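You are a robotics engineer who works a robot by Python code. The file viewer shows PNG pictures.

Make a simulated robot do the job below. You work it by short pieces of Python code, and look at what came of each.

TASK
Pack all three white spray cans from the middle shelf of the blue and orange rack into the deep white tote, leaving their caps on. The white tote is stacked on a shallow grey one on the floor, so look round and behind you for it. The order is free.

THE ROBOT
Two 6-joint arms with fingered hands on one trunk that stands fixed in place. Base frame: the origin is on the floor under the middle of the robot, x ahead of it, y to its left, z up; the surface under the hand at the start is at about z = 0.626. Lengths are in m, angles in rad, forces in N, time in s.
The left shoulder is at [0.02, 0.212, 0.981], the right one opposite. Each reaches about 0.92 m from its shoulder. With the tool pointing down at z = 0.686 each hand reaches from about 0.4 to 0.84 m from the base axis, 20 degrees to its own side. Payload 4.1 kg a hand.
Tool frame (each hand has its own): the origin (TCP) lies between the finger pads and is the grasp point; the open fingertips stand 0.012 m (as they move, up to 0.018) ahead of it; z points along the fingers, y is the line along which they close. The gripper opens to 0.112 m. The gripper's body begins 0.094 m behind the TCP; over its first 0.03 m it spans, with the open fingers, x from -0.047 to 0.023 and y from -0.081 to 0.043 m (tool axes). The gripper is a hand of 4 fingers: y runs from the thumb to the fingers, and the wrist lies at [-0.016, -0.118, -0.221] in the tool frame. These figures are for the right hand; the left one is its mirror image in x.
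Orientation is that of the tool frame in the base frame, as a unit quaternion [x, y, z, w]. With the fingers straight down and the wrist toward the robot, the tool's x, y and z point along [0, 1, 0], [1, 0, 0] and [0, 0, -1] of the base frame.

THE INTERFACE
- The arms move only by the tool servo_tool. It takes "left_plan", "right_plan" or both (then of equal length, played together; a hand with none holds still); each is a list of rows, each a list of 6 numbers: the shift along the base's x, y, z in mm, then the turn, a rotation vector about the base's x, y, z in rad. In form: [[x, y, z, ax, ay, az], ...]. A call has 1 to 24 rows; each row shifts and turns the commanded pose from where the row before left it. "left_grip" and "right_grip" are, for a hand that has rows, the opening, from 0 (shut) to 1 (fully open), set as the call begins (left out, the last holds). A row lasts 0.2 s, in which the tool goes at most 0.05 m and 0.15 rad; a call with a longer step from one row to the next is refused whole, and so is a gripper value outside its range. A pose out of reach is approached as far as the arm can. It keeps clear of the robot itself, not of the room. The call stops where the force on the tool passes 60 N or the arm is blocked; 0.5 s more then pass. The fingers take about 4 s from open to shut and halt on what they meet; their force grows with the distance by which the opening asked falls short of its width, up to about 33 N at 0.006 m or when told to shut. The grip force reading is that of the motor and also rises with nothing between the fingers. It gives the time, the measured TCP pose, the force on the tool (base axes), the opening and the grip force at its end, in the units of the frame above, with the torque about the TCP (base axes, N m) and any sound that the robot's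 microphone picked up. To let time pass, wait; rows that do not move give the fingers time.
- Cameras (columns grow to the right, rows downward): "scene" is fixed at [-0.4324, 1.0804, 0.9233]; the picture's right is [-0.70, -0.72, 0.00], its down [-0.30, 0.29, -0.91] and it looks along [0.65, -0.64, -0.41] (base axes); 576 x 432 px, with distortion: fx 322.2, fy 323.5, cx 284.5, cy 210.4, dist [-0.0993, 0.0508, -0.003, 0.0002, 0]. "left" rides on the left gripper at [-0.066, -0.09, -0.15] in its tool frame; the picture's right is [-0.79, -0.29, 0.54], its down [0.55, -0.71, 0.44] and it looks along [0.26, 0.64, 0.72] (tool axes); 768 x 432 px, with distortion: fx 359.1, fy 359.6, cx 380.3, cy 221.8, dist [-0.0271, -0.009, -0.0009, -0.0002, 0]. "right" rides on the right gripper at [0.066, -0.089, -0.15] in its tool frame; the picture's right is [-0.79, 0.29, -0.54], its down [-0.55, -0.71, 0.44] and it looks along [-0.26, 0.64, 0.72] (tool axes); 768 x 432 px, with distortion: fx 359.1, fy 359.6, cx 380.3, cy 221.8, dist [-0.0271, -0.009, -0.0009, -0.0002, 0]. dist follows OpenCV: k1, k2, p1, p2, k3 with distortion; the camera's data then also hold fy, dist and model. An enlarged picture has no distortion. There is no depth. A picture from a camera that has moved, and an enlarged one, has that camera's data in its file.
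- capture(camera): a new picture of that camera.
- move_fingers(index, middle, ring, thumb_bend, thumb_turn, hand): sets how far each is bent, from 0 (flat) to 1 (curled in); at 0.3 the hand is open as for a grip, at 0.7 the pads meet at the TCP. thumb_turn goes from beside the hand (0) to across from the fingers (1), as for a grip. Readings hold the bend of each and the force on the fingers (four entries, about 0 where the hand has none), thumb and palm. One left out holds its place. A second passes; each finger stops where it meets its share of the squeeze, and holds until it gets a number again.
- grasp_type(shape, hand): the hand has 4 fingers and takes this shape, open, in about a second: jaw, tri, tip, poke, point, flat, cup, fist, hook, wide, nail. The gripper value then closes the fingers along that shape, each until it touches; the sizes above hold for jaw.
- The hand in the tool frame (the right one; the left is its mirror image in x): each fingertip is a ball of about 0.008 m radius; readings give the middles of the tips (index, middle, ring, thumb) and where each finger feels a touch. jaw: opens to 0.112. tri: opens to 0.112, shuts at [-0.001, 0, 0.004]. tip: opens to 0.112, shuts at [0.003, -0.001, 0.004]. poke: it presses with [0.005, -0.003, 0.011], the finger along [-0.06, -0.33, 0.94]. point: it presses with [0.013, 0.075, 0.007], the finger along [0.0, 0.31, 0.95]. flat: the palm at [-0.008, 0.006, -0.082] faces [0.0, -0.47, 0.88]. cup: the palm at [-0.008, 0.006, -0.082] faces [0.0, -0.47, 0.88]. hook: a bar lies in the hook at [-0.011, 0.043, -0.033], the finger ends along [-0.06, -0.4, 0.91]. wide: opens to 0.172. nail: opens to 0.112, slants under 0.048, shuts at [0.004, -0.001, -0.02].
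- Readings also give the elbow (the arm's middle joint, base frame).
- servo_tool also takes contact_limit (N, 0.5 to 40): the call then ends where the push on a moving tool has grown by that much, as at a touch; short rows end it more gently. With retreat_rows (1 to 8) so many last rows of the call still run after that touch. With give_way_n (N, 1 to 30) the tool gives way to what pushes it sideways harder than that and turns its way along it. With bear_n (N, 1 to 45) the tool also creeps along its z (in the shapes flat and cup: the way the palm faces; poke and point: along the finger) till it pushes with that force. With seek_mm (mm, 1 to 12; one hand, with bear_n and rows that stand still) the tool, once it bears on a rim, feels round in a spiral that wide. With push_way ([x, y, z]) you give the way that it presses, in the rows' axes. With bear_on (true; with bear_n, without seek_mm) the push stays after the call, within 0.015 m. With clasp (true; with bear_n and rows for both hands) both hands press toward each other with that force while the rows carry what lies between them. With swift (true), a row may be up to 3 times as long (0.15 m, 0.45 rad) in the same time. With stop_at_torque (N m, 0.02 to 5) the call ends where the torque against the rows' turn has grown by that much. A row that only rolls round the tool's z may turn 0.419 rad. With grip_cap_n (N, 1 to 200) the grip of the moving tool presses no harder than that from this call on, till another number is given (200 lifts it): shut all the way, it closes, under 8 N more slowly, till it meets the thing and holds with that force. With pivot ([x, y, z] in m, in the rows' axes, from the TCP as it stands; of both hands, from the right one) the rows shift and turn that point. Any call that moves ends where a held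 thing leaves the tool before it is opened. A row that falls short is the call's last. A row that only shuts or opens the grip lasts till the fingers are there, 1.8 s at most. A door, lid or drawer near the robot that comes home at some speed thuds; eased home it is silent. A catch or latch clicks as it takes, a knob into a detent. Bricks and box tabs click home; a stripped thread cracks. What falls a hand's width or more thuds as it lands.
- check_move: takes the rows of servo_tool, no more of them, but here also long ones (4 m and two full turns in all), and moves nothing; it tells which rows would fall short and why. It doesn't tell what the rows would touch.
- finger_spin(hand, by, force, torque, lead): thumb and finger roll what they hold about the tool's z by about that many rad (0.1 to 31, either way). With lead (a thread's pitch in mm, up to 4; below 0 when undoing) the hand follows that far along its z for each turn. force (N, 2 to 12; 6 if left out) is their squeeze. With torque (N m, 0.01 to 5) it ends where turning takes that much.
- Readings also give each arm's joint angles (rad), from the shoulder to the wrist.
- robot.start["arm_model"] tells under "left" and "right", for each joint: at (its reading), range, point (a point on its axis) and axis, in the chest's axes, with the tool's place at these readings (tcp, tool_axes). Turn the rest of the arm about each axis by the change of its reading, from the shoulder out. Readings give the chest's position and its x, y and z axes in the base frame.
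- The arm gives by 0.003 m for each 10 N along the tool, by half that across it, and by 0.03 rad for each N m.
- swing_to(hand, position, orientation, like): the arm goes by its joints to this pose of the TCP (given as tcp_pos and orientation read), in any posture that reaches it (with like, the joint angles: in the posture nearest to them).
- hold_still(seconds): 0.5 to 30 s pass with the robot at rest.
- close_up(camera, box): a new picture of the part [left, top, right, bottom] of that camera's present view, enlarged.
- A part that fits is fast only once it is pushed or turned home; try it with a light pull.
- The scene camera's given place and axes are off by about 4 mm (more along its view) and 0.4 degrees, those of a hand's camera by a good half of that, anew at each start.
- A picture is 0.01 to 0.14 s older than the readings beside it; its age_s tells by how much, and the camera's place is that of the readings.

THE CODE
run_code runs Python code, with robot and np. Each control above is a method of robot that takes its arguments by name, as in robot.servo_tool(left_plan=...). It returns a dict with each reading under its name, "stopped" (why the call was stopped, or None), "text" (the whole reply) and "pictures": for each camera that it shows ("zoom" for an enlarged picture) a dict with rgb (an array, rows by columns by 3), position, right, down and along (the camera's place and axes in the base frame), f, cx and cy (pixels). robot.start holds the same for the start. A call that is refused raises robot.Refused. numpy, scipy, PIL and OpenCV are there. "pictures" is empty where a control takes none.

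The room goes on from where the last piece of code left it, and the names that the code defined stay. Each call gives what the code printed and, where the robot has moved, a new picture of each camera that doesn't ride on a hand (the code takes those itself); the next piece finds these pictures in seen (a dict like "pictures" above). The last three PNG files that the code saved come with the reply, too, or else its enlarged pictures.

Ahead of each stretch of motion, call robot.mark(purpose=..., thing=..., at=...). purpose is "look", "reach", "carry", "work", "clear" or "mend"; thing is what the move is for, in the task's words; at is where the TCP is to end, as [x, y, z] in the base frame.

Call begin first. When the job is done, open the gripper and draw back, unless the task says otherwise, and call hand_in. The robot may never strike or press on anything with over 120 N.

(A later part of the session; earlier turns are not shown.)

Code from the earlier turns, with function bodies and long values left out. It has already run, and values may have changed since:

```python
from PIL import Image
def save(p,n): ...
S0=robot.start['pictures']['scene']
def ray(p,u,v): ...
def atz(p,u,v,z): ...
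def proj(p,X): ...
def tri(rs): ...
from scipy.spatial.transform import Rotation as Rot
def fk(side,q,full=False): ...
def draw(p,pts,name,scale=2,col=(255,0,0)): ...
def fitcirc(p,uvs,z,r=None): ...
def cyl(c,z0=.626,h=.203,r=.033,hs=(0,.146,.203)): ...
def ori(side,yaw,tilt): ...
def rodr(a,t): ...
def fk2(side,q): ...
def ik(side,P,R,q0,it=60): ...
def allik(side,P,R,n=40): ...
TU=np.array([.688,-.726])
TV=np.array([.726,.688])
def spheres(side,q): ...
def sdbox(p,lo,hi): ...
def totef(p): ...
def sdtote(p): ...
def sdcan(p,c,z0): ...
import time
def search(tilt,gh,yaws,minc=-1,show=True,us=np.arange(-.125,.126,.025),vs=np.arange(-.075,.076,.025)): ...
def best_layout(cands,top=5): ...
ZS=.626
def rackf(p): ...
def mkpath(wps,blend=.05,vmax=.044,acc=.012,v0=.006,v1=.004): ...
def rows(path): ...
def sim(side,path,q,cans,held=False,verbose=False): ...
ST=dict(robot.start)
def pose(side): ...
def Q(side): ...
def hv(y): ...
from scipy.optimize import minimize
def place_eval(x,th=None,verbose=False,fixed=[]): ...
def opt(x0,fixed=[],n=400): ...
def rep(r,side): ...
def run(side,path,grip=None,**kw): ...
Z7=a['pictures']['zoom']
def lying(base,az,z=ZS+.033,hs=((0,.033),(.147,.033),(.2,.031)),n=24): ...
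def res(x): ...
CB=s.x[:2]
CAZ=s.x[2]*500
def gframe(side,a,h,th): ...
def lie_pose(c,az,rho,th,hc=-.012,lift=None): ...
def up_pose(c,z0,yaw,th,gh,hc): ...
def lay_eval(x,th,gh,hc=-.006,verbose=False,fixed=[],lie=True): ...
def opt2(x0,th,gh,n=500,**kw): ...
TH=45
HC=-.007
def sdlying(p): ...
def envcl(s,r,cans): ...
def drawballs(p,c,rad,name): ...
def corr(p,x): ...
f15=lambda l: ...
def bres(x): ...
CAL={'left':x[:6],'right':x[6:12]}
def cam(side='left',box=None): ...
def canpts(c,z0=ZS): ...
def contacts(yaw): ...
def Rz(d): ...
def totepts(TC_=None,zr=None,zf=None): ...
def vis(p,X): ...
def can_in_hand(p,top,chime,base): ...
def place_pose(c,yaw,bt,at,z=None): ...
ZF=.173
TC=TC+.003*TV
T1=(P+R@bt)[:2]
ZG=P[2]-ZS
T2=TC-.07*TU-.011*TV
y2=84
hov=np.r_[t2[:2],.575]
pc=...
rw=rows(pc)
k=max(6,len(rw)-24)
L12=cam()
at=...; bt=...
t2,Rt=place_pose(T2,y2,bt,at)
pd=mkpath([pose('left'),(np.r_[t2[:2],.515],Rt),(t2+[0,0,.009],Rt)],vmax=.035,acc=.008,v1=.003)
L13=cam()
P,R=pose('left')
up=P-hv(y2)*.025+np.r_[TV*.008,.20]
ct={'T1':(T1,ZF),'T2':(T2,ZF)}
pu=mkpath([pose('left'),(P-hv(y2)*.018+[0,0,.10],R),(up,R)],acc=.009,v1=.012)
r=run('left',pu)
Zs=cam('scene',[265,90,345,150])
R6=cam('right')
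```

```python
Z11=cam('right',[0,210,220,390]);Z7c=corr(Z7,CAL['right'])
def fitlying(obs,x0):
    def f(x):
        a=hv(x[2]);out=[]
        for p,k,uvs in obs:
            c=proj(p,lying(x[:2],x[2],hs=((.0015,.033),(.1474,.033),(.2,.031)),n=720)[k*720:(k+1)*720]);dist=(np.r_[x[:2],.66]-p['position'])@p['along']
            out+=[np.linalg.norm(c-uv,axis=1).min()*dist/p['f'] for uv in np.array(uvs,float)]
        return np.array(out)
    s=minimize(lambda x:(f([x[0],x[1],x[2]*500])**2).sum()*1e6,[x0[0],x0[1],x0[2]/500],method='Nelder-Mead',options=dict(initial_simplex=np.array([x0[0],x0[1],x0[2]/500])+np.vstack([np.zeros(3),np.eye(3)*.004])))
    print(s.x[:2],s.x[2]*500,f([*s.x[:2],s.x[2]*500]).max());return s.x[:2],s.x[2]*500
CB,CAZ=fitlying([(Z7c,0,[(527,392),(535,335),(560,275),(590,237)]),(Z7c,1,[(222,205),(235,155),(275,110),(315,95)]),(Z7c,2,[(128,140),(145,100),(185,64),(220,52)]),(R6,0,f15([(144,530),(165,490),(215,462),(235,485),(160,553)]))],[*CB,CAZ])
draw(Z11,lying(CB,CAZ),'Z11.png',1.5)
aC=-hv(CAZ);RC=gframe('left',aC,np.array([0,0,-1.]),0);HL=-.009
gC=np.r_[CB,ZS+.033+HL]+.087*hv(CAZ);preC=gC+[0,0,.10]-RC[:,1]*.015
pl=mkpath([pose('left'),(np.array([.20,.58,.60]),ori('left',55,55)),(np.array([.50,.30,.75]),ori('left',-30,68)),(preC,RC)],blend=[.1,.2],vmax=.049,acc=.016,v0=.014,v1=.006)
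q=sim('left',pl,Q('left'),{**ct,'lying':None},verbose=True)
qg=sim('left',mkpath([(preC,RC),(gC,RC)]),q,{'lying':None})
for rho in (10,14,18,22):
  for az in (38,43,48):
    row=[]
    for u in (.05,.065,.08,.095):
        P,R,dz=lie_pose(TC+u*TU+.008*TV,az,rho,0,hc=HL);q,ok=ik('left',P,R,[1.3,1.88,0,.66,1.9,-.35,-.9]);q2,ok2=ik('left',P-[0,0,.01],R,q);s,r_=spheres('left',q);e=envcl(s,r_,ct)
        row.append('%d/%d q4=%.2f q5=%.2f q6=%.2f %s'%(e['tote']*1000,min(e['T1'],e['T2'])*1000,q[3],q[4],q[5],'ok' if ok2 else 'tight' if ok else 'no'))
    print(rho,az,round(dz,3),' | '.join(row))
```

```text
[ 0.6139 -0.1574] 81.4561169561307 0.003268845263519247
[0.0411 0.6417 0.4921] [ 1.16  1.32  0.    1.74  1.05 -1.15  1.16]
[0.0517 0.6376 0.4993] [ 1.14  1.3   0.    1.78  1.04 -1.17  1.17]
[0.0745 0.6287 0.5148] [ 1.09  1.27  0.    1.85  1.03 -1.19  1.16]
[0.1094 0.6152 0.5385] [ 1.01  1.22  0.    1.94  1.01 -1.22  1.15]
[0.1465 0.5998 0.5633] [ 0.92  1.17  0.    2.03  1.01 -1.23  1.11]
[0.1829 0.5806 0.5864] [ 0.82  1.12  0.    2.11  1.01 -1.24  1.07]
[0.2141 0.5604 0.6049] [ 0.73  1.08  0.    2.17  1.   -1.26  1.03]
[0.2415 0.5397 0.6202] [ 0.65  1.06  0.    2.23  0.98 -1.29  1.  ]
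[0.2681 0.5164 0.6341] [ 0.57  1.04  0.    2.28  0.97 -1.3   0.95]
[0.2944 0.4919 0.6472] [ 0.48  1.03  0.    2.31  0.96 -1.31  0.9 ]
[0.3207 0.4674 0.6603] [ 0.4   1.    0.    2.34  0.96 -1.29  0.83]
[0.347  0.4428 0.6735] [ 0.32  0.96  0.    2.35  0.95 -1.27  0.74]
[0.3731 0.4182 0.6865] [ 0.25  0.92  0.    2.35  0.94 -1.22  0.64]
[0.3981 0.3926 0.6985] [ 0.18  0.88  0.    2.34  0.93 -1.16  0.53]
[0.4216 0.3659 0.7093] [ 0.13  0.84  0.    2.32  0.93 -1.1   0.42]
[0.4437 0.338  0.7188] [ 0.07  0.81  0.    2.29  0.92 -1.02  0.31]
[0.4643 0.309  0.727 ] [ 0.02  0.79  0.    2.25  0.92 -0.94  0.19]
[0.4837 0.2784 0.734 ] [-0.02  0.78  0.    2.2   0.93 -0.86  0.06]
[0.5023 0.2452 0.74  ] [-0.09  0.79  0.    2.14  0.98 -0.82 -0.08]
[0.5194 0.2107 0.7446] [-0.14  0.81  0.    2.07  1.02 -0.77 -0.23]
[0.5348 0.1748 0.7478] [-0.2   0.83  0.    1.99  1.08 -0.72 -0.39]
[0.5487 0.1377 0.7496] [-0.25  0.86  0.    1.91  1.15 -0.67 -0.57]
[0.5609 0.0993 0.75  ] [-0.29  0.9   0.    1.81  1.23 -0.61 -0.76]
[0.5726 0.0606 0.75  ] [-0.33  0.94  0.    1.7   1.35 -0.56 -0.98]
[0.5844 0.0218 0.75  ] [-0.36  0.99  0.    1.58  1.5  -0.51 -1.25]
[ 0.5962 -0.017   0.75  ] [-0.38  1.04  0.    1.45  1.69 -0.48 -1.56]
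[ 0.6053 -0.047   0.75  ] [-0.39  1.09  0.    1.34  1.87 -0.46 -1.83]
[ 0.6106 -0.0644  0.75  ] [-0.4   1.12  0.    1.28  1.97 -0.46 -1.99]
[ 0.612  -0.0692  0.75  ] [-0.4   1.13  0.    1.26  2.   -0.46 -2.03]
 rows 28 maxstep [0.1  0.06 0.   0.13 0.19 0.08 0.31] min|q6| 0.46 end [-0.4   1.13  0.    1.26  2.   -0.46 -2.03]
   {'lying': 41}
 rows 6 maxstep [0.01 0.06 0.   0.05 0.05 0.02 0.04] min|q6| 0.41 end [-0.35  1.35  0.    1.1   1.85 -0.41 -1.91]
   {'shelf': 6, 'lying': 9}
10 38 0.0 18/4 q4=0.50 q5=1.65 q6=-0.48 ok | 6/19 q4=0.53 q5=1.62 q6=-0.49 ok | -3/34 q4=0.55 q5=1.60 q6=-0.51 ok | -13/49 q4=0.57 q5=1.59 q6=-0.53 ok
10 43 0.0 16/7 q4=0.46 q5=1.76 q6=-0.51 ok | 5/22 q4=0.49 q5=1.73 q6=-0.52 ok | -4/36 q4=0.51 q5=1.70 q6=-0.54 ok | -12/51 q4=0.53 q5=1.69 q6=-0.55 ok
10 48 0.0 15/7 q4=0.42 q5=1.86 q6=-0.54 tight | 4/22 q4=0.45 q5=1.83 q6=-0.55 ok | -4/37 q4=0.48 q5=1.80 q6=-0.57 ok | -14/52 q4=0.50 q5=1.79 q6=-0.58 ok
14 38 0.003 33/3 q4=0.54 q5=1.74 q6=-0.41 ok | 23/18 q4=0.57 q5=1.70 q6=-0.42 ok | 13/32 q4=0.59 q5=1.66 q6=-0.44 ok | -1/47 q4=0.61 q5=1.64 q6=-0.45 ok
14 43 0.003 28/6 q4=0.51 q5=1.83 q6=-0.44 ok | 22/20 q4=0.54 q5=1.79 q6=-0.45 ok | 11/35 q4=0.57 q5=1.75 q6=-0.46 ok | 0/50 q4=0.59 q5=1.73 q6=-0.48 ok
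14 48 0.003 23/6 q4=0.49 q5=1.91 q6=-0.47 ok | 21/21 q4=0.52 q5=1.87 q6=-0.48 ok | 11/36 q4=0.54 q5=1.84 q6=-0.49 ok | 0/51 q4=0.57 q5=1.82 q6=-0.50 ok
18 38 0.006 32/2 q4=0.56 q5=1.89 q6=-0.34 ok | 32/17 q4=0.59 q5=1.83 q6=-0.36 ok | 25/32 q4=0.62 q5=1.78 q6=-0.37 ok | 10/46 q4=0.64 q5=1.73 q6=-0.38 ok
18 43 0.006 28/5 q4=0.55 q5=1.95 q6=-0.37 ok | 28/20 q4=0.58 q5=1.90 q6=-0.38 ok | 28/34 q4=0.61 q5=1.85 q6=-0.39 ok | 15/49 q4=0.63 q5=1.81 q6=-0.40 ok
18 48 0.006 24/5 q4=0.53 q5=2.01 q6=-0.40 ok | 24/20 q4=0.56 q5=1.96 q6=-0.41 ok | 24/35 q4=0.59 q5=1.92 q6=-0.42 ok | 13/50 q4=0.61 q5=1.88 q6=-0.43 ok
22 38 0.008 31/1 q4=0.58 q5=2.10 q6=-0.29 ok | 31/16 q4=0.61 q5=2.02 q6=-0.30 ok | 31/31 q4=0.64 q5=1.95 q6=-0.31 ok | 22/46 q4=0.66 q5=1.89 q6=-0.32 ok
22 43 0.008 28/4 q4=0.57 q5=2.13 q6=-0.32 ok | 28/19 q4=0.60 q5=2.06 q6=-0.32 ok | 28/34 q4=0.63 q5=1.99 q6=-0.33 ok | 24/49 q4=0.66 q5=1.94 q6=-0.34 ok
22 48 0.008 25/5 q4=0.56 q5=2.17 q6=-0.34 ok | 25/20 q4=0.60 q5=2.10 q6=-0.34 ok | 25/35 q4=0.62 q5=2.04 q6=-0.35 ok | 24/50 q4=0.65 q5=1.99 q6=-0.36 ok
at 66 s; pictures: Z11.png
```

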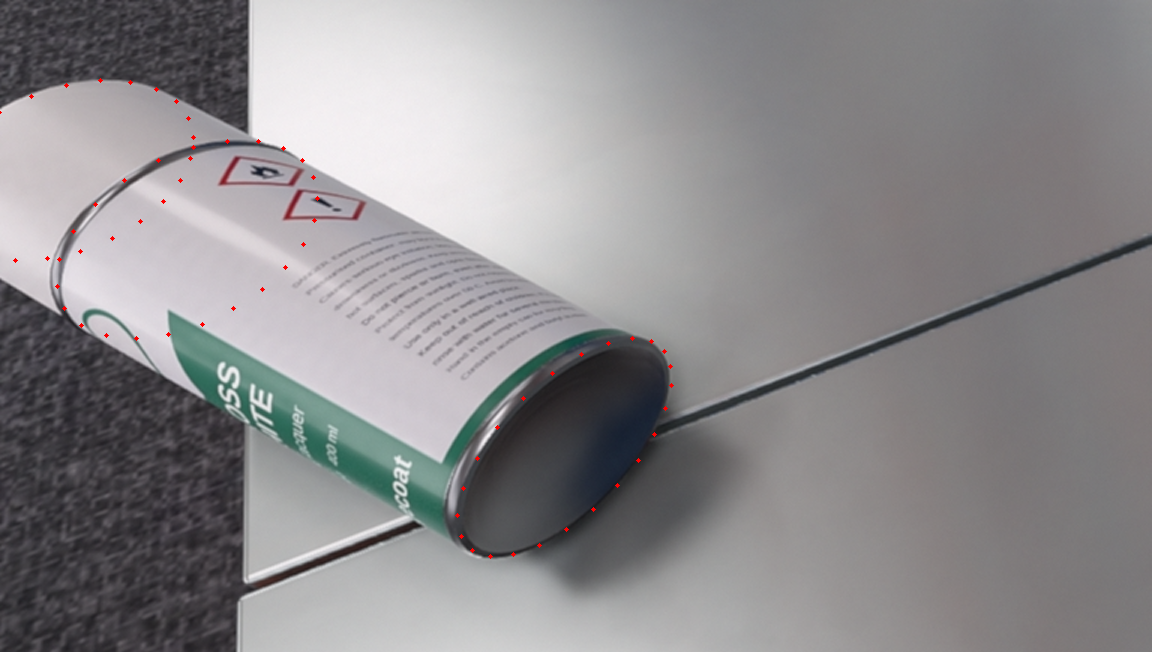

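```python
preC=gC+[0,0,.11]-RC[:,1]*.008
pl=mkpath([pose('left'),(np.array([.20,.58,.60]),ori('left',50,55)),(np.array([.50,.30,.755]),ori('left',-28,68)),(preC,RC)],blend=[.1,.2],vmax=.06,acc=.016,v0=.016,v1=.006)
q=sim('left',pl,Q('left'),{**ct,'lying':None})
print(robot.check_move(left_plan=rows(pl))['text'])
robot.mark(purpose='mend',thing='the fallen white spray can',at=gC.tolist())
r=run('left',pl,grip=.95,swift=True)
L14=cam();draw(L14,vis(L14,lying(CB,CAZ)),'L14.png',1.5)
R7=cam('right');P,R=pose('left');draw(R7,vis(R7,np.vstack([lying(CB,CAZ),P+np.array(ST['left_fingertips'])@R.T])),'R7.png',1.5)
```

```text
rows 24 maxstep [0.12 0.06 0.   0.14 0.21 0.1  0.34] min|q6| 0.47 end [-0.39  1.13  0.    1.23  2.06 -0.48 -2.1 ]
   {'lying': 51}
every row is in reach
left fingertips at the last pose, as now bent (base frame): [[0.671, -0.089, 0.755], [0.675, -0.067, 0.755], [0.679, -0.046, 0.759], [0.562, -0.062, 0.757]]
t 71.4 stopped: None {'tcp_pos': [0.6189, -0.0711, 0.759], 'orientation': [0.757, 0.653, 0.001, 0.0], 'wrist_force': [0.1, 0.2, 0.1], 'wrist_torque': [0.0, -0.01, 0.01], 'opening': 0.1056, 'grip_force': 0.1, 'bend': [0.32, 0.32, 0.32, 0.33, 0.97], 'finger forces': [0.1, 0.1, 0.1, 0.0, 0.0, 0.0], 'fingertips': [[-0.013, 0.0594, 0.005], [0.0111, 0.0609, 0.0057], [0.0343, 0.0605, 0.0004], [0.0004, -0.0614, 0.0036]], 'joint angles': [-0.396, 1.127, 0.0, 1.234, 2.044, -0.473, -2.082]}
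at 71 s; pictures: scene, L14.png, R7.png
```

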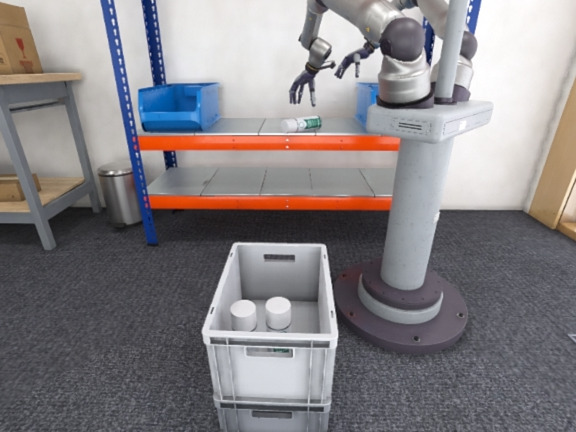

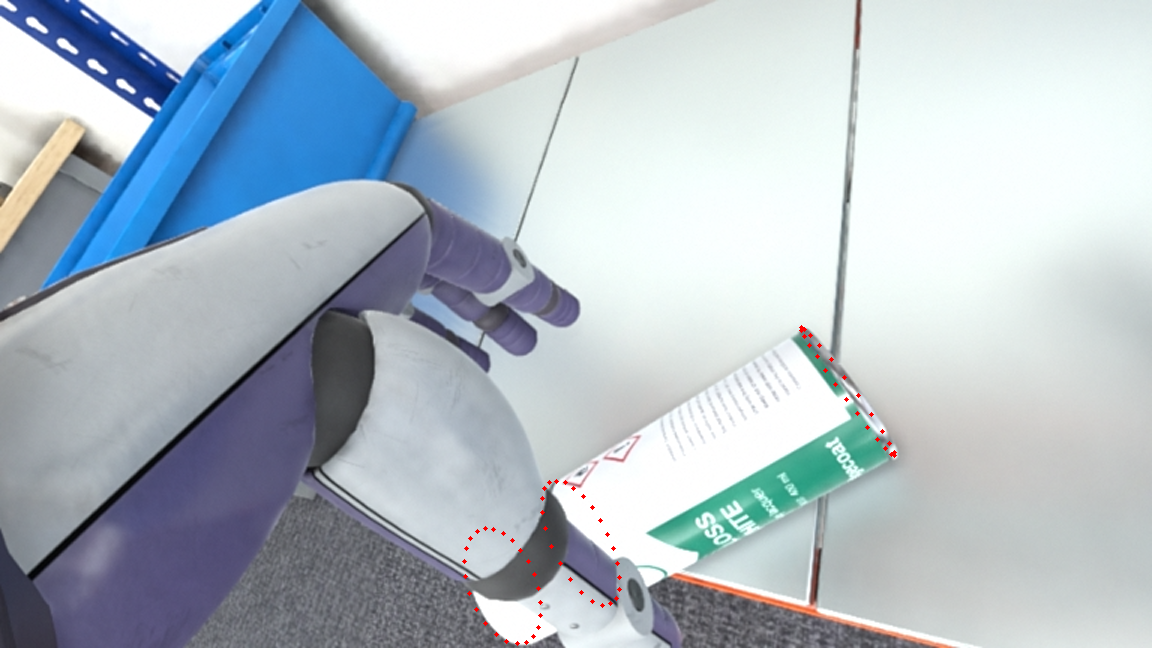

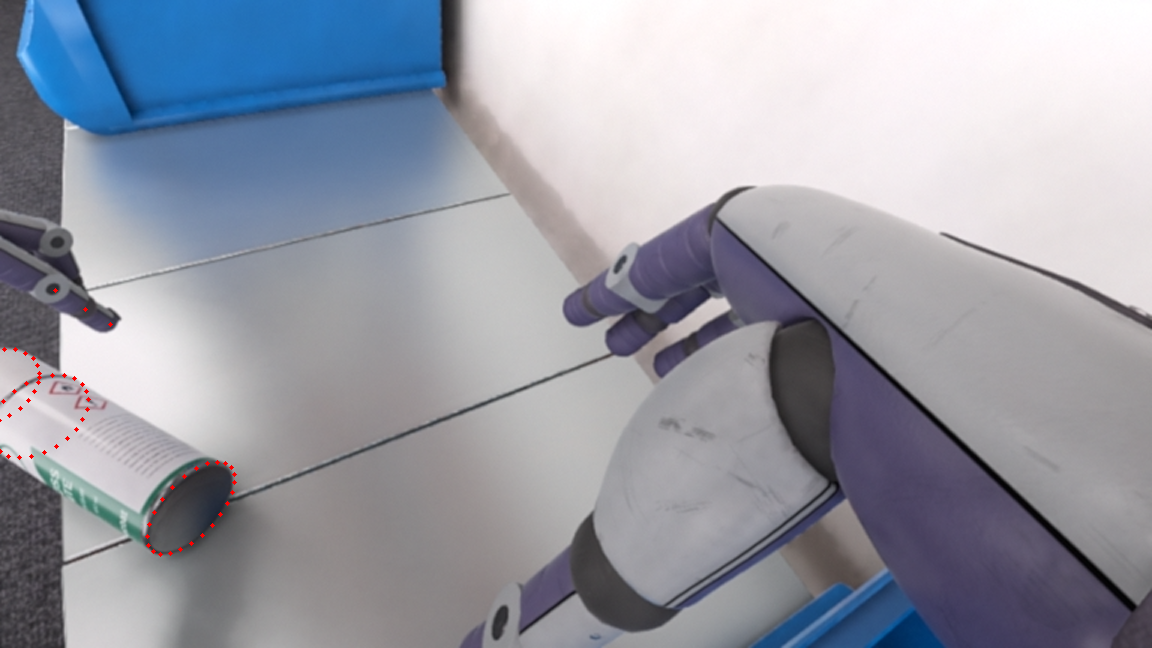

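```python
g=gC+.0015*RC[:,1]-[0,0,.001]
r=run('left',mkpath([pose('left'),(g,RC)],acc=.007,v1=.002),grip=.86)
P,R=pose('left');print('can in tool',R.T@(np.r_[CB,ZS+.033]+.087*hv(CAZ)-P))
assert r['stopped'] is None and max(r['left_finger forces'])<.6
r=run('left',[[0]*6],grip=0)
L15=cam();draw(L15,vis(L15,lying(CB,CAZ)),'L15.png',1.5)
Zs=cam('scene',[260,80,350,150]);save(Zs,'Zs.png')
```

```text
t 73.3 stopped: None {'tcp_pos': [0.6278, -0.0692, 0.6483], 'orientation': [0.757, 0.654, -0.001, 0.002], 'wrist_force': [-0.9, -0.1, 0.5], 'wrist_torque': [0.02, 0.01, -0.01], 'opening': 0.0963, 'grip_force': 0.1, 'bend': [0.35, 0.35, 0.35, 0.37, 0.98], 'finger forces': [0.0, 0.1, 0.0, 0.0, 0.1, 0.0], 'fingertips': [[-0.0118, 0.0561, 0.0051], [0.0112, 0.0554, 0.0041], [0.0332, 0.0575, 0.0011], [-0.0006, -0.057, 0.0029]], 'joint angles': [-0.344, 1.356, 0.0, 1.103, 1.843, -0.405, -1.897]}
can in tool [-0.0024 -0.0006 -0.0107]
t 77.2 stopped: None {'tcp_pos': [0.628, -0.0695, 0.6485], 'orientation': [0.757, 0.654, 0.0, 0.001], 'wrist_force': [-0.3, 0.5, -0.3], 'mean force': [-0.09, -0.11, -0.04], 'wrist_torque': [0.05, -0.05, -0.01], 'opening': 0.0485, 'grip_force': 33.1, 'bend': [0.53, 0.53, 0.52, 0.55, 1.0], 'finger forces': [19.7, 9.5, 4.3, 0.0, 33.3, 0.0], 'fingertips': [[-0.009, 0.0323, 0.0041], [0.0111, 0.0319, 0.0034], [0.031, 0.0345, -0.0001], [-0.0013, -0.0378, 0.0033]], 'touch': [[-0.0085, 0.0291, 0.0002], [0.0113, 0.0286, 0.0013], [0.0311, 0.0273, -0.0012], [-0.0017, -0.0336, -0.0017]], 'joint angles': [-0.346, 1.358, 0.0, 1.101, 1.845, -0.407, -1.899]}
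at 77 s; pictures: scene, L15.png, Zs.png
```

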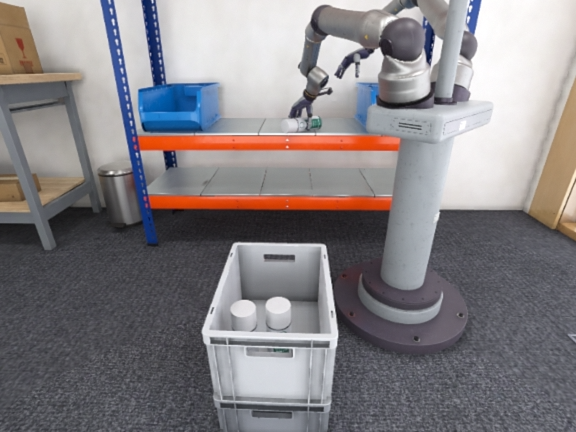

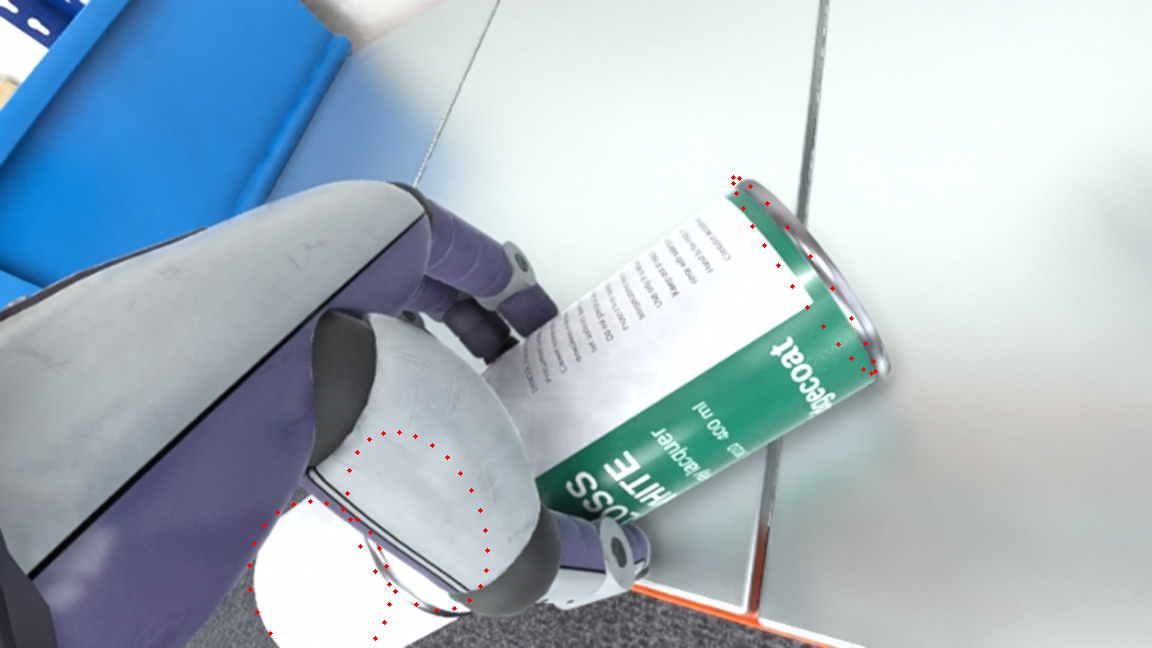

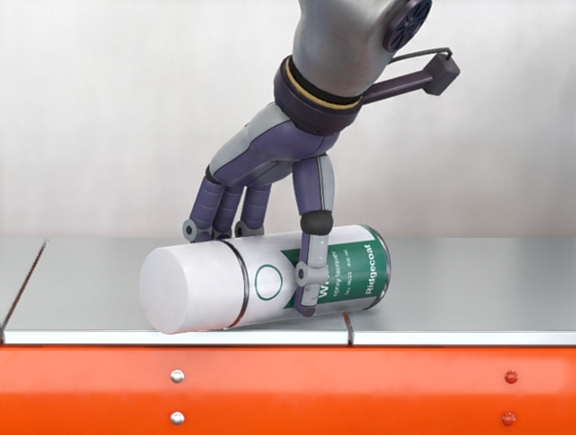

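```python
P,R=pose('left');HL=-.0107
c3=TC+.077*TU+.008*TV
t3,R3_,dz=lie_pose(c3,42,18,0,hc=HL);print(t3,dz)
hov=np.r_[t3[:2],.47]
def lori(az,rho): return lie_pose(c3,az,rho,0)[1]
pc=mkpath([(P,R),(P+[0,0,.045],R),(np.array([.55,.13,.70]),lori(-75,0)),(np.array([.36,.48,.58]),lori(-5,5)),(hov,R3_)],blend=[.025,.1,.2],vmax=.048,acc=.011,v0=.005,v1=.006)
q=sim('left',pc,Q('left'),ct,verbose=True)
pd=mkpath([(hov,R3_),(t3,R3_)],vmax=.035,acc=.008,v1=.003)
q=sim('left',pd,q,ct,verbose=True)
cp=(lying(CB,CAZ,hs=[(k,.033) for k in np.linspace(0,.2,6)],n=8)-P)@R
for pth in (pc,pd):
    print(np.array([min(envcl(X+cp@M.T,0,ct).values()) for X,M in zip(pth[0],pth[1].as_matrix())]).round(3))
X=np.vstack([pc[0][::2],pd[0][1::2],pd[0][-1:]]);RR=Rot.concatenate([pc[1][::2],pd[1][1::2],pd[1][-1:]])
print(len(X),robot.check_move(left_plan=rows((X,RR)))['text'])
```

```text
[0.1542 0.5562 0.2032] 0.007357499074046744
[ 0.628  -0.0695  0.6485] [-0.34  1.36  0.    1.1   1.84 -0.41 -1.9 ]
[ 0.628  -0.0695  0.6533] [-0.35  1.35  0.    1.11  1.85 -0.41 -1.91]
[ 0.628  -0.0695  0.6686] [-0.35  1.31  0.    1.13  1.88 -0.42 -1.94]
[ 0.6241 -0.0596  0.6908] [-0.36  1.25  0.    1.19  1.88 -0.43 -1.92]
[ 0.6111 -0.0263  0.6949] [-0.34  1.19  0.    1.31  1.73 -0.45 -1.71]
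[0.5944 0.0165 0.6963] [-0.32  1.12  0.    1.45  1.56 -0.48 -1.47]
[0.5775 0.0592 0.6972] [-0.29  1.06  0.    1.58  1.42 -0.52 -1.27]
[0.5596 0.1015 0.6951] [-0.25  1.02  0.    1.7   1.31 -0.57 -1.09]
[0.541  0.1419 0.6898] [-0.2   0.99  0.    1.8   1.22 -0.62 -0.94]
[0.5225 0.1796 0.6815] [-0.15  0.97  0.    1.87  1.19 -0.68 -0.81]
[0.5031 0.2165 0.6704] [-0.09  0.97  0.    1.92  1.15 -0.73 -0.69]
[0.4832 0.253  0.6578] [-0.02  0.97  0.    1.97  1.13 -0.77 -0.58]
[0.4634 0.2895 0.6453] [ 0.06  0.97  0.    2.    1.11 -0.8  -0.49]
[0.4435 0.3258 0.6328] [ 0.14  0.97  0.    2.01  1.1  -0.82 -0.42]
[0.4221 0.36   0.6196] [ 0.23  0.98  0.    2.02  1.1  -0.83 -0.36]
[0.3989 0.3918 0.6057] [ 0.31  0.99  0.    2.02  1.09 -0.84 -0.3 ]
[0.3739 0.4211 0.591 ] [ 0.4   1.    0.    2.01  1.1  -0.84 -0.25]
[0.3471 0.4478 0.5755] [ 0.49  1.02  0.    1.99  1.1  -0.84 -0.2 ]
[0.3219 0.4694 0.5613] [ 0.58  1.03  0.    1.98  1.1  -0.81 -0.15]
[0.2964 0.4884 0.547 ] [ 0.66  1.03  0.    1.96  1.09 -0.77 -0.1 ]
[0.2695 0.5055 0.5322] [ 0.76  1.04  0.    1.93  1.09 -0.72 -0.05]
[0.2414 0.5208 0.5168] [ 0.85  1.06  0.    1.9   1.09 -0.67 -0.02]
[0.2119 0.5344 0.5009] [ 0.94  1.07  0.    1.87  1.1  -0.61  0.01]
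[0.187  0.544  0.4876] [ 1.02  1.09  0.    1.83  1.12 -0.56  0.01]
[0.169  0.5507 0.4779] [ 1.08  1.1   0.    1.8   1.14 -0.53  0.01]
[0.158  0.5548 0.4721] [ 1.11  1.11  0.    1.78  1.16 -0.5  -0.01]
[0.1542 0.5562 0.47  ] [ 1.12  1.11  0.    1.77  1.17 -0.49 -0.01]
 rows 26 maxstep [0.09 0.07 0.   0.14 0.17 0.06 0.24] min|q6| 0.41 end [ 1.12  1.11  0.    1.77  1.17 -0.49 -0.01]
   {'shelf': 5}
[0.1542 0.5562 0.47  ] [ 1.12  1.11  0.    1.77  1.17 -0.49 -0.01]
[0.1542 0.5562 0.4641] [ 1.13  1.13  0.    1.76  1.17 -0.49 -0.01]
[0.1542 0.5562 0.4504] [ 1.13  1.16  0.    1.72  1.16 -0.49 -0.01]
[0.1542 0.5562 0.4288] [ 1.14  1.22  0.    1.66  1.16 -0.49 -0.01]
[0.1542 0.5562 0.3994] [ 1.15  1.3   0.    1.57  1.17 -0.48 -0.04]
[0.1542 0.5562 0.365 ] [ 1.16  1.39  0.    1.45  1.2  -0.47 -0.09]
[0.1542 0.5562 0.3307] [ 1.18  1.48  0.    1.32  1.26 -0.45 -0.17]
[0.1542 0.5562 0.2964] [ 1.2   1.58  0.    1.17  1.35 -0.42 -0.29]
[0.1542 0.5562 0.262 ] [ 1.23  1.68  0.    0.99  1.47 -0.4  -0.46]
[0.1542 0.5562 0.2356] [ 1.25  1.77  0.    0.84  1.61 -0.39 -0.63]
[0.1542 0.5562 0.2169] [ 1.27  1.84  0.    0.71  1.73 -0.38 -0.78]
[0.1542 0.5562 0.2061] [ 1.29  1.89  0.    0.63  1.82 -0.38 -0.88]
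[0.1542 0.5562 0.2032] [ 1.29  1.9   0.    0.6   1.84 -0.39 -0.91]
 rows 12 maxstep [0.03 0.1  0.   0.17 0.14 0.02 0.17] min|q6| 0.38 end [ 1.29  1.9   0.    0.6   1.84 -0.39 -0.91]
   {'tote': 29, 'T1': 61, 'T2': 32}
[-0.     0.005  0.02   0.042  0.046  0.048  0.05   0.066  0.09   0.119
  0.154  0.192  0.232  0.255  0.226  0.2    0.177  0.158  0.143  0.129
  0.115  0.101  0.087  0.076  0.07   0.065  0.063]
[0.063 0.058 0.047 0.034 0.031 0.031 0.031 0.031 0.031 0.031 0.031 0.031
 0.031]
21 every row is in reach
left fingertips at the last pose, as now bent (base frame): [[0.141, 0.583, 0.191], [0.126, 0.569, 0.191], [0.11, 0.558, 0.194], [0.18, 0.528, 0.214]]
at 77 s; pictures: scene
```

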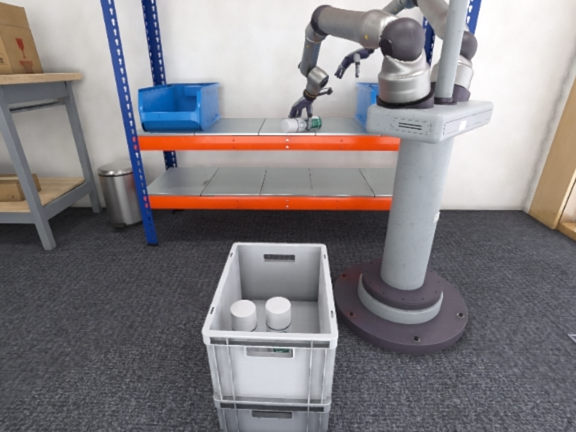

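```python
robot.mark(purpose='carry',thing='the last white spray can',at=t3.tolist())
rw=rows(pc)
r=run('left',rw[:2])
assert r['stopped'] is None and min(r['left_finger forces'][:3])>2 and abs(r['left_opening']-.0485)<.003 and r['left_wrist_force'][2]<-2
r=run('left',rw[2:])
P,R=pose('left')
cpt=(lying(CB,CAZ)-np.array([0.628,-0.0695,0.6485]))@RC
L16=cam();draw(L16,vis(L16,np.vstack([totepts(),P+cpt@R.T])),'L16.png',1.5)
Zs=cam('scene',[180,170,380,360]);save(Zs,'Zs.png')
```

```text
t 78.5 stopped: None {'tcp_pos': [0.6289, -0.0705, 0.6697], 'orientation': [0.757, 0.654, 0.0, 0.001], 'wrist_force': [-0.1, 0.4, -3.7], 'wrist_torque': [0.06, 0.0, 0.07], 'opening': 0.0485, 'grip_force': 33.3, 'bend': [0.53, 0.53, 0.52, 0.55, 1.0], 'finger forces': [19.8, 9.6, 4.3, 0.1, 33.4, 0.1], 'fingertips': [[-0.009, 0.0323, 0.0041], [0.0111, 0.0319, 0.0034], [0.031, 0.0345, -0.0001], [-0.0013, -0.0378, 0.0033]], 'touch': [[-0.0087, 0.0293, 0.0002], [0.0116, 0.0282, 0.0009], [0.0322, 0.0283, -0.0011], [-0.0007, -0.0344, -0.0018]], 'joint angles': [-0.353, 1.312, 0.0, 1.124, 1.894, -0.417, -1.948]}
t 83.8 stopped: None {'tcp_pos': [0.1553, 0.5536, 0.4709], 'orientation': [-0.354, 0.922, -0.148, 0.056], 'wrist_force': [0.0, 0.4, -4.8], 'wrist_torque': [-0.04, 0.05, 0.01], 'opening': 0.0482, 'grip_force': 32.8, 'bend': [0.53, 0.53, 0.52, 0.55, 1.0], 'finger forces': [19.5, 10.4, 4.9, 0.0, 33.6, 0.1], 'fingertips': [[-0.009, 0.0323, 0.0041], [0.0111, 0.0319, 0.0034], [0.031, 0.0345, -0.0001], [0.0003, -0.0379, 0.0035]], 'touch': [[-0.0089, 0.0292, -0.0004], [0.0109, 0.0285, 0.0011], [0.0311, 0.0284, -0.0007], [0.0003, -0.0325, -0.0025]], 'joint angles': [1.122, 1.11, 0.0, 1.773, 1.176, -0.487, -0.014]}
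at 84 s; pictures: scene, L16.png, Zs.png
```

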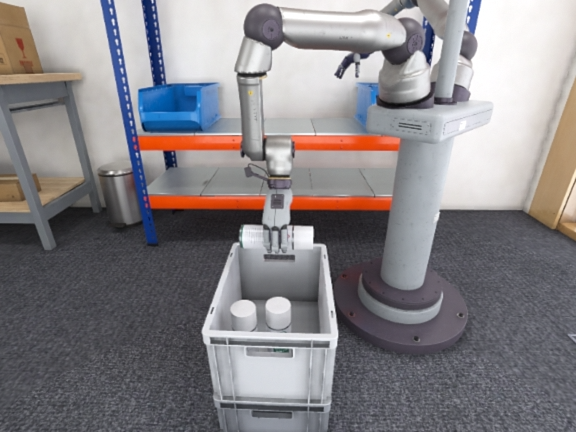

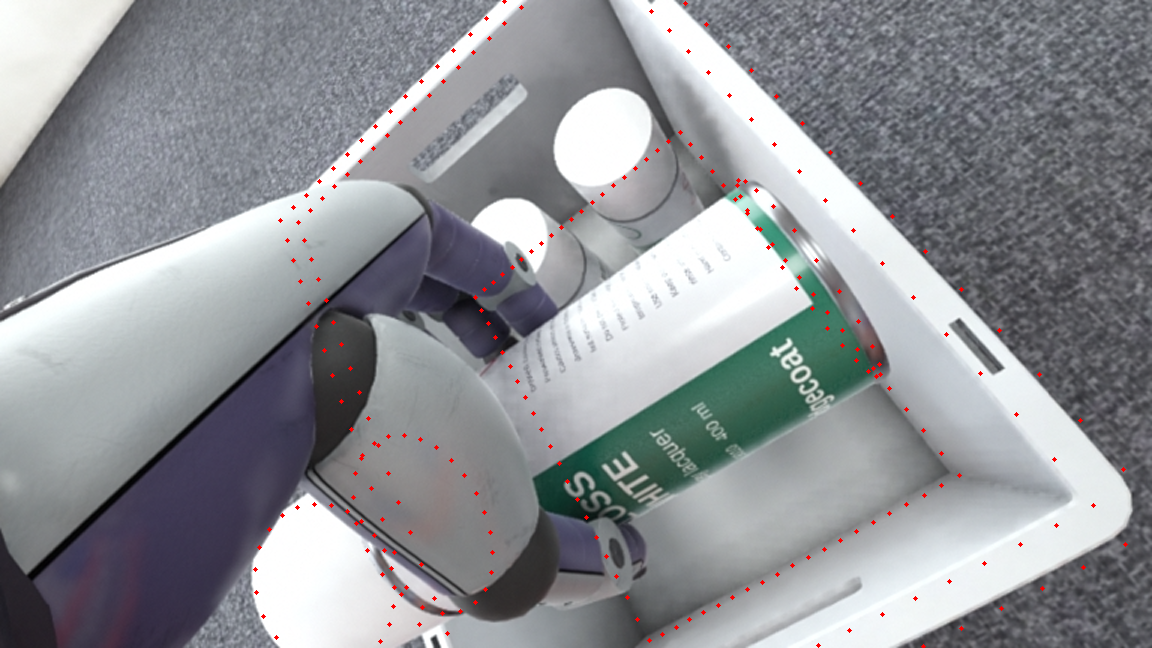

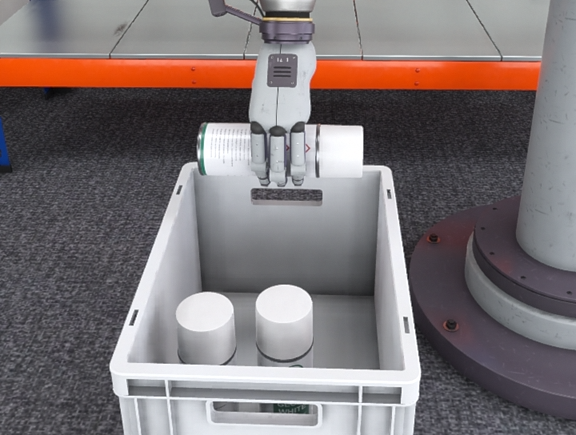

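```python
t3b=t3-np.r_[.002*TU+.002*TV,0]
pd=mkpath([pose('left'),(t3b+[0,0,.002],R3_)],vmax=.035,acc=.008,v1=.003)
r=run('left',pd)
if r['stopped'] is None:
    r=run('left',[[0,0,-2.5,0,0,0]]*7,contact_limit=3.5)
P,R=pose('left')
L17=cam();draw(L17,vis(L17,np.vstack([totepts(),P+cpt@R.T])),'L17.png',1.5)
Zs=cam('scene',[180,190,380,360]);save(Zs,'Zs.png')
```

```text
t 86.5 stopped: None {'tcp_pos': [0.149, 0.5567, 0.2059], 'orientation': [-0.353, 0.923, -0.145, 0.057], 'wrist_force': [-0.1, 0.0, -3.8], 'wrist_torque': [-0.03, 0.01, -0.01], 'opening': 0.0479, 'grip_force': 33.5, 'bend': [0.53, 0.53, 0.52, 0.55, 1.0], 'finger forces': [19.7, 10.4, 4.4, 0.0, 33.0, 0.0], 'fingertips': [[-0.009, 0.0323, 0.0041], [0.0111, 0.0319, 0.0034], [0.031, 0.0345, -0.0001], [0.0003, -0.0379, 0.0035]], 'touch': [[-0.0092, 0.0293, 0.0009], [0.011, 0.0267, 0.0013], [0.0308, 0.0291, -0.0007], [-0.0004, -0.0324, -0.0022]], 'joint angles': [1.292, 1.888, 0.0, 0.63, 1.798, -0.38, -0.866]}
t 88.2 stopped: stopped in row 6 (left hand): the force on the tool changed by as much as was asked; the commanded pose now lies on the row's line, as far along as the tool got {'tcp_pos': [0.1506, 0.5584, 0.1955], 'orientation': [-0.354, 0.922, -0.143, 0.057], 'wrist_force': [0.8, -0.1, -3.5], 'wrist_torque': [0.02, 0.03, -0.03], 'opening': 0.0482, 'grip_force': 33.0, 'bend': [0.53, 0.53, 0.52, 0.55, 1.0], 'finger forces': [19.3, 11.2, 4.5, 0.0, 33.4, 0.0], 'fingertips': [[-0.0095, 0.031, 0.004], [0.0106, 0.031, 0.0045], [0.0312, 0.0327, -0.0004], [0.0003, -0.0379, 0.0035]], 'touch': [[-0.0089, 0.0282, -0.0008], [0.0118, 0.0279, 0.0011], [0.0313, 0.0283, -0.0008], [0.0009, -0.034, -0.002]], 'joint angles': [1.304, 1.937, 0.0, 0.539, 1.888, -0.386, -0.974]}
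at 88 s; pictures: scene, L17.png, Zs.png
```

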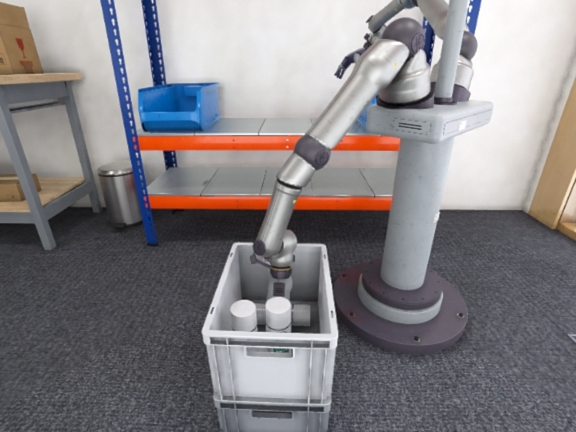

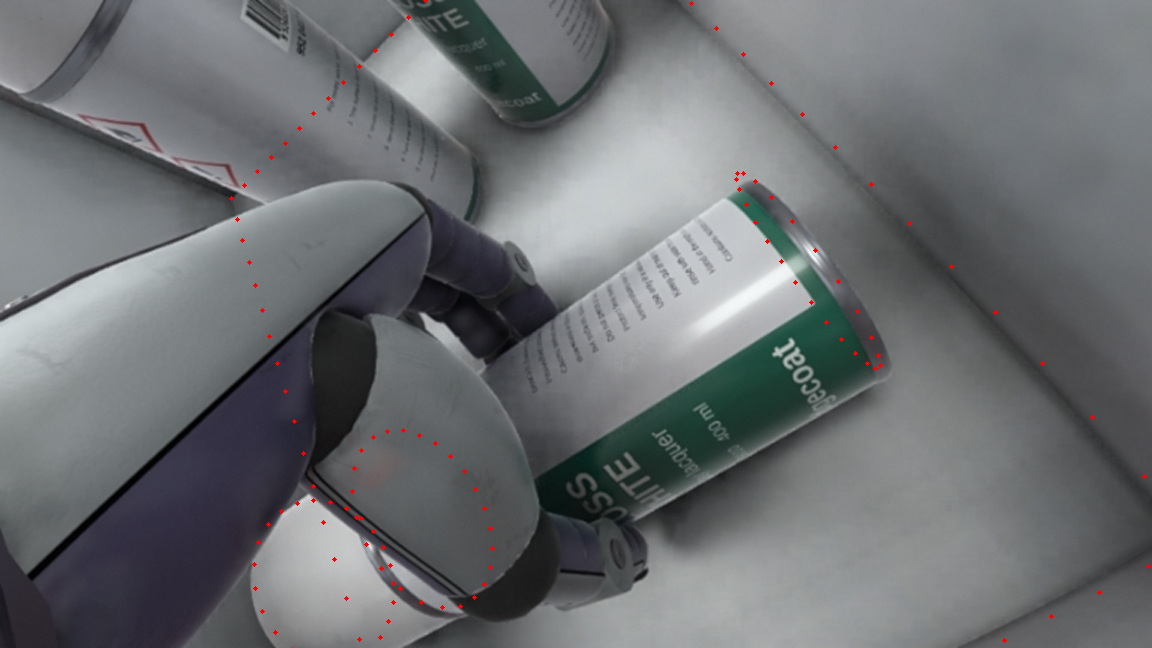

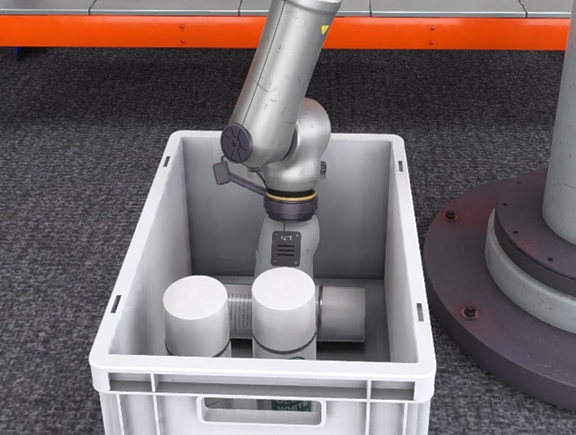

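```python
P,R=pose('left');end=np.array([P[0]+.04,P[1]-.01,.56])
robot.mark(purpose='clear',thing='the last white spray can',at=end.tolist())
r=run('left',[[0,0,-.5,0,0,0],[0]*6,[0]*6]+[[0,0,1.6,0,0,0]]*6,grip=.86)
assert r['stopped'] is None and max(r['left_finger forces'])<.8 and r['left_opening']>.083
P,R=pose('left')
pu=mkpath([(P,R),(np.r_[P[:2],.45],R),(end,R)],vmax=.04,acc=.008,v1=.004)
sim('left',pu,Q('left'),ct)
r=run('left',pu)
L18=cam();save(L18,'L18.png')
Zs=cam('scene',[195,230,355,370]);save(Zs,'Zs.png')
```

```text
t 91.7 stopped: None {'tcp_pos': [0.1497, 0.5582, 0.2053], 'orientation': [-0.354, 0.923, -0.142, 0.057], 'wrist_force': [0.2, -0.3, 0.7], 'wrist_torque': [-0.02, -0.01, -0.02], 'opening': 0.0972, 'grip_force': 0.0, 'bend': [0.36, 0.31, 0.36, 0.37, 0.98], 'finger forces': [0.1, 0.1, 0.0, 0.0, 0.0, 0.0], 'fingertips': [[-0.0112, 0.0548, 0.0042], [0.011, 0.0619, 0.0037], [0.0333, 0.0561, 0.0], [-0.0006, -0.0571, 0.0031]], 'joint angles': [1.292, 1.894, 0.0, 0.621, 1.799, -0.382, -0.867]}
 rows 14 maxstep [0.03 0.11 0.   0.18 0.13 0.03 0.17] min|q6| 0.38 end [ 1.03  0.88  0.    1.91  1.42 -0.5  -0.19]
   {'tote': 31, 'T1': 58, 'T2': 27}
t 95.0 stopped: None {'tcp_pos': [0.191, 0.5474, 0.5591], 'orientation': [-0.353, 0.923, -0.144, 0.057], 'wrist_force': [0.5, 0.0, -0.1], 'wrist_torque': [0.03, 0.03, 0.01], 'opening': 0.0948, 'grip_force': 0.0, 'bend': [0.36, 0.35, 0.36, 0.37, 0.98], 'finger forces': [0.0, 0.0, 0.0, 0.1, 0.0, 0.0], 'fingertips': [[-0.0112, 0.0548, 0.0042], [0.0114, 0.0569, 0.0041], [0.0333, 0.0561, 0.0], [-0.0006, -0.0571, 0.0031]], 'joint angles': [1.033, 0.881, 0.0, 1.913, 1.417, -0.497, -0.195]}
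at 95 s; pictures: scene, L18.png, Zs.png
```

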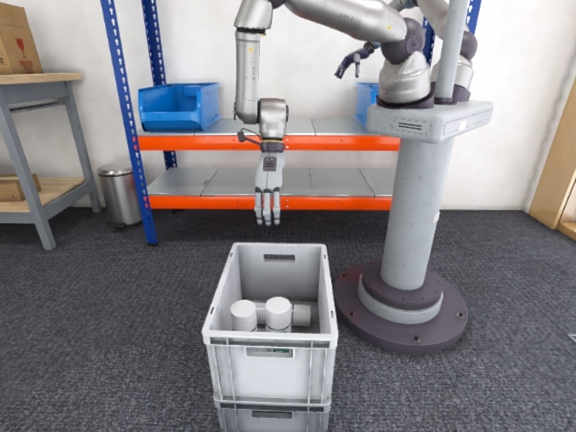

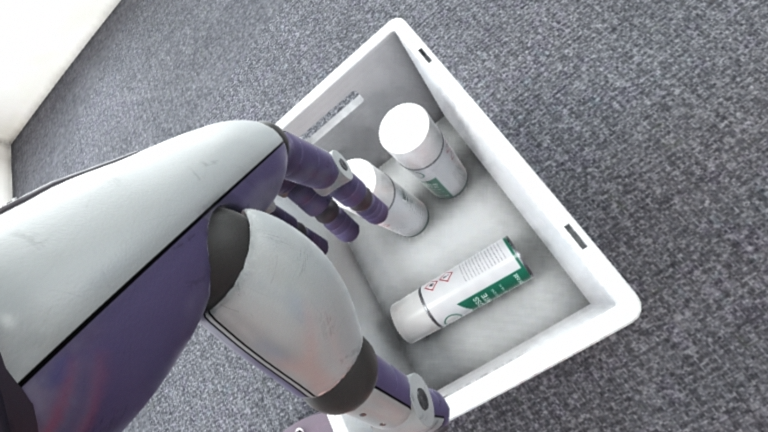

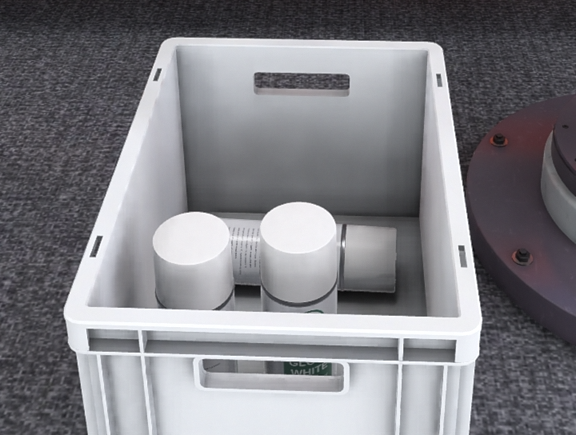

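```python
time.sleep(2)
L19=cam();Zc=cam('left',[320,90,560,350]);save(Zc,'Zc.png')
Image.fromarray(np.dstack([L18['rgb'][...,1],L19['rgb'][...,1],L19['rgb'][...,1]])).save('diff.png')
S1=cam('scene');Image.fromarray(np.dstack([S0['rgb'][...,1],S1['rgb'][...,1],S1['rgb'][...,1]])).save('sdiff.png')
```

```text
at 95 s; pictures: Zc.png, diff.png, sdiff.png
```

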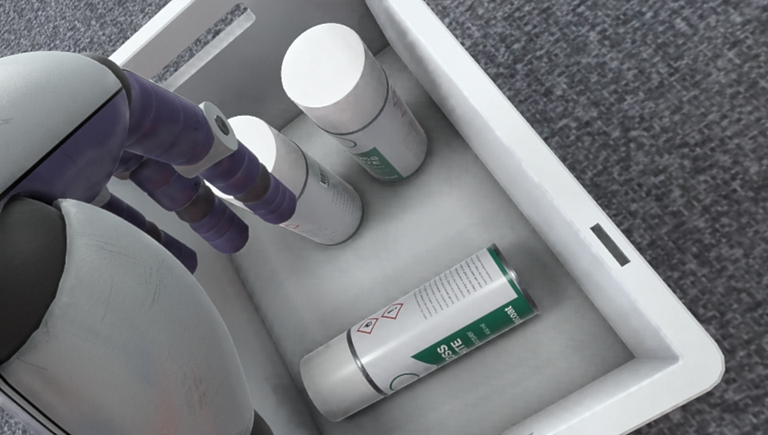

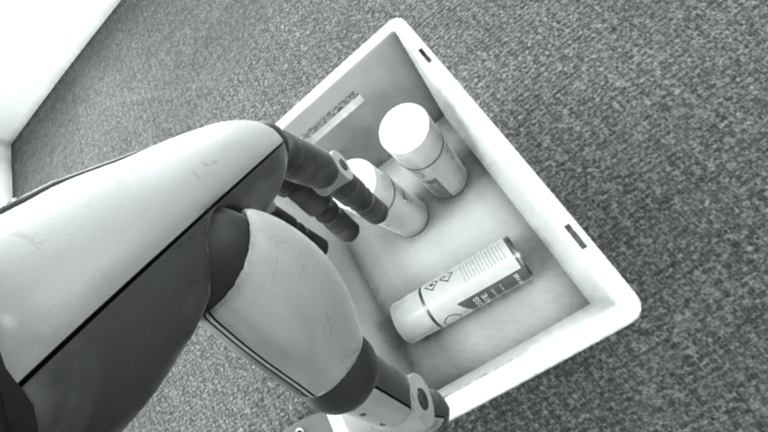

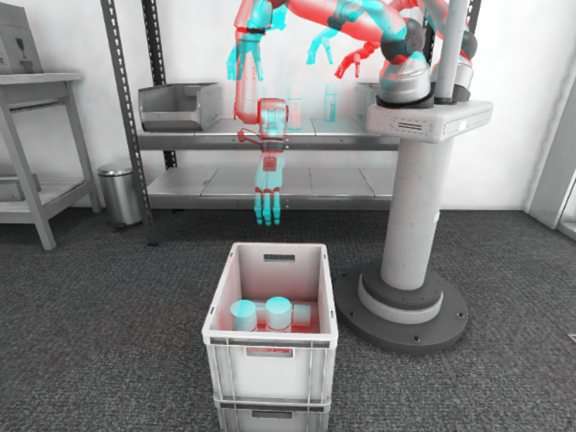

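Request:
hand_in()

```text
Handed in.
```

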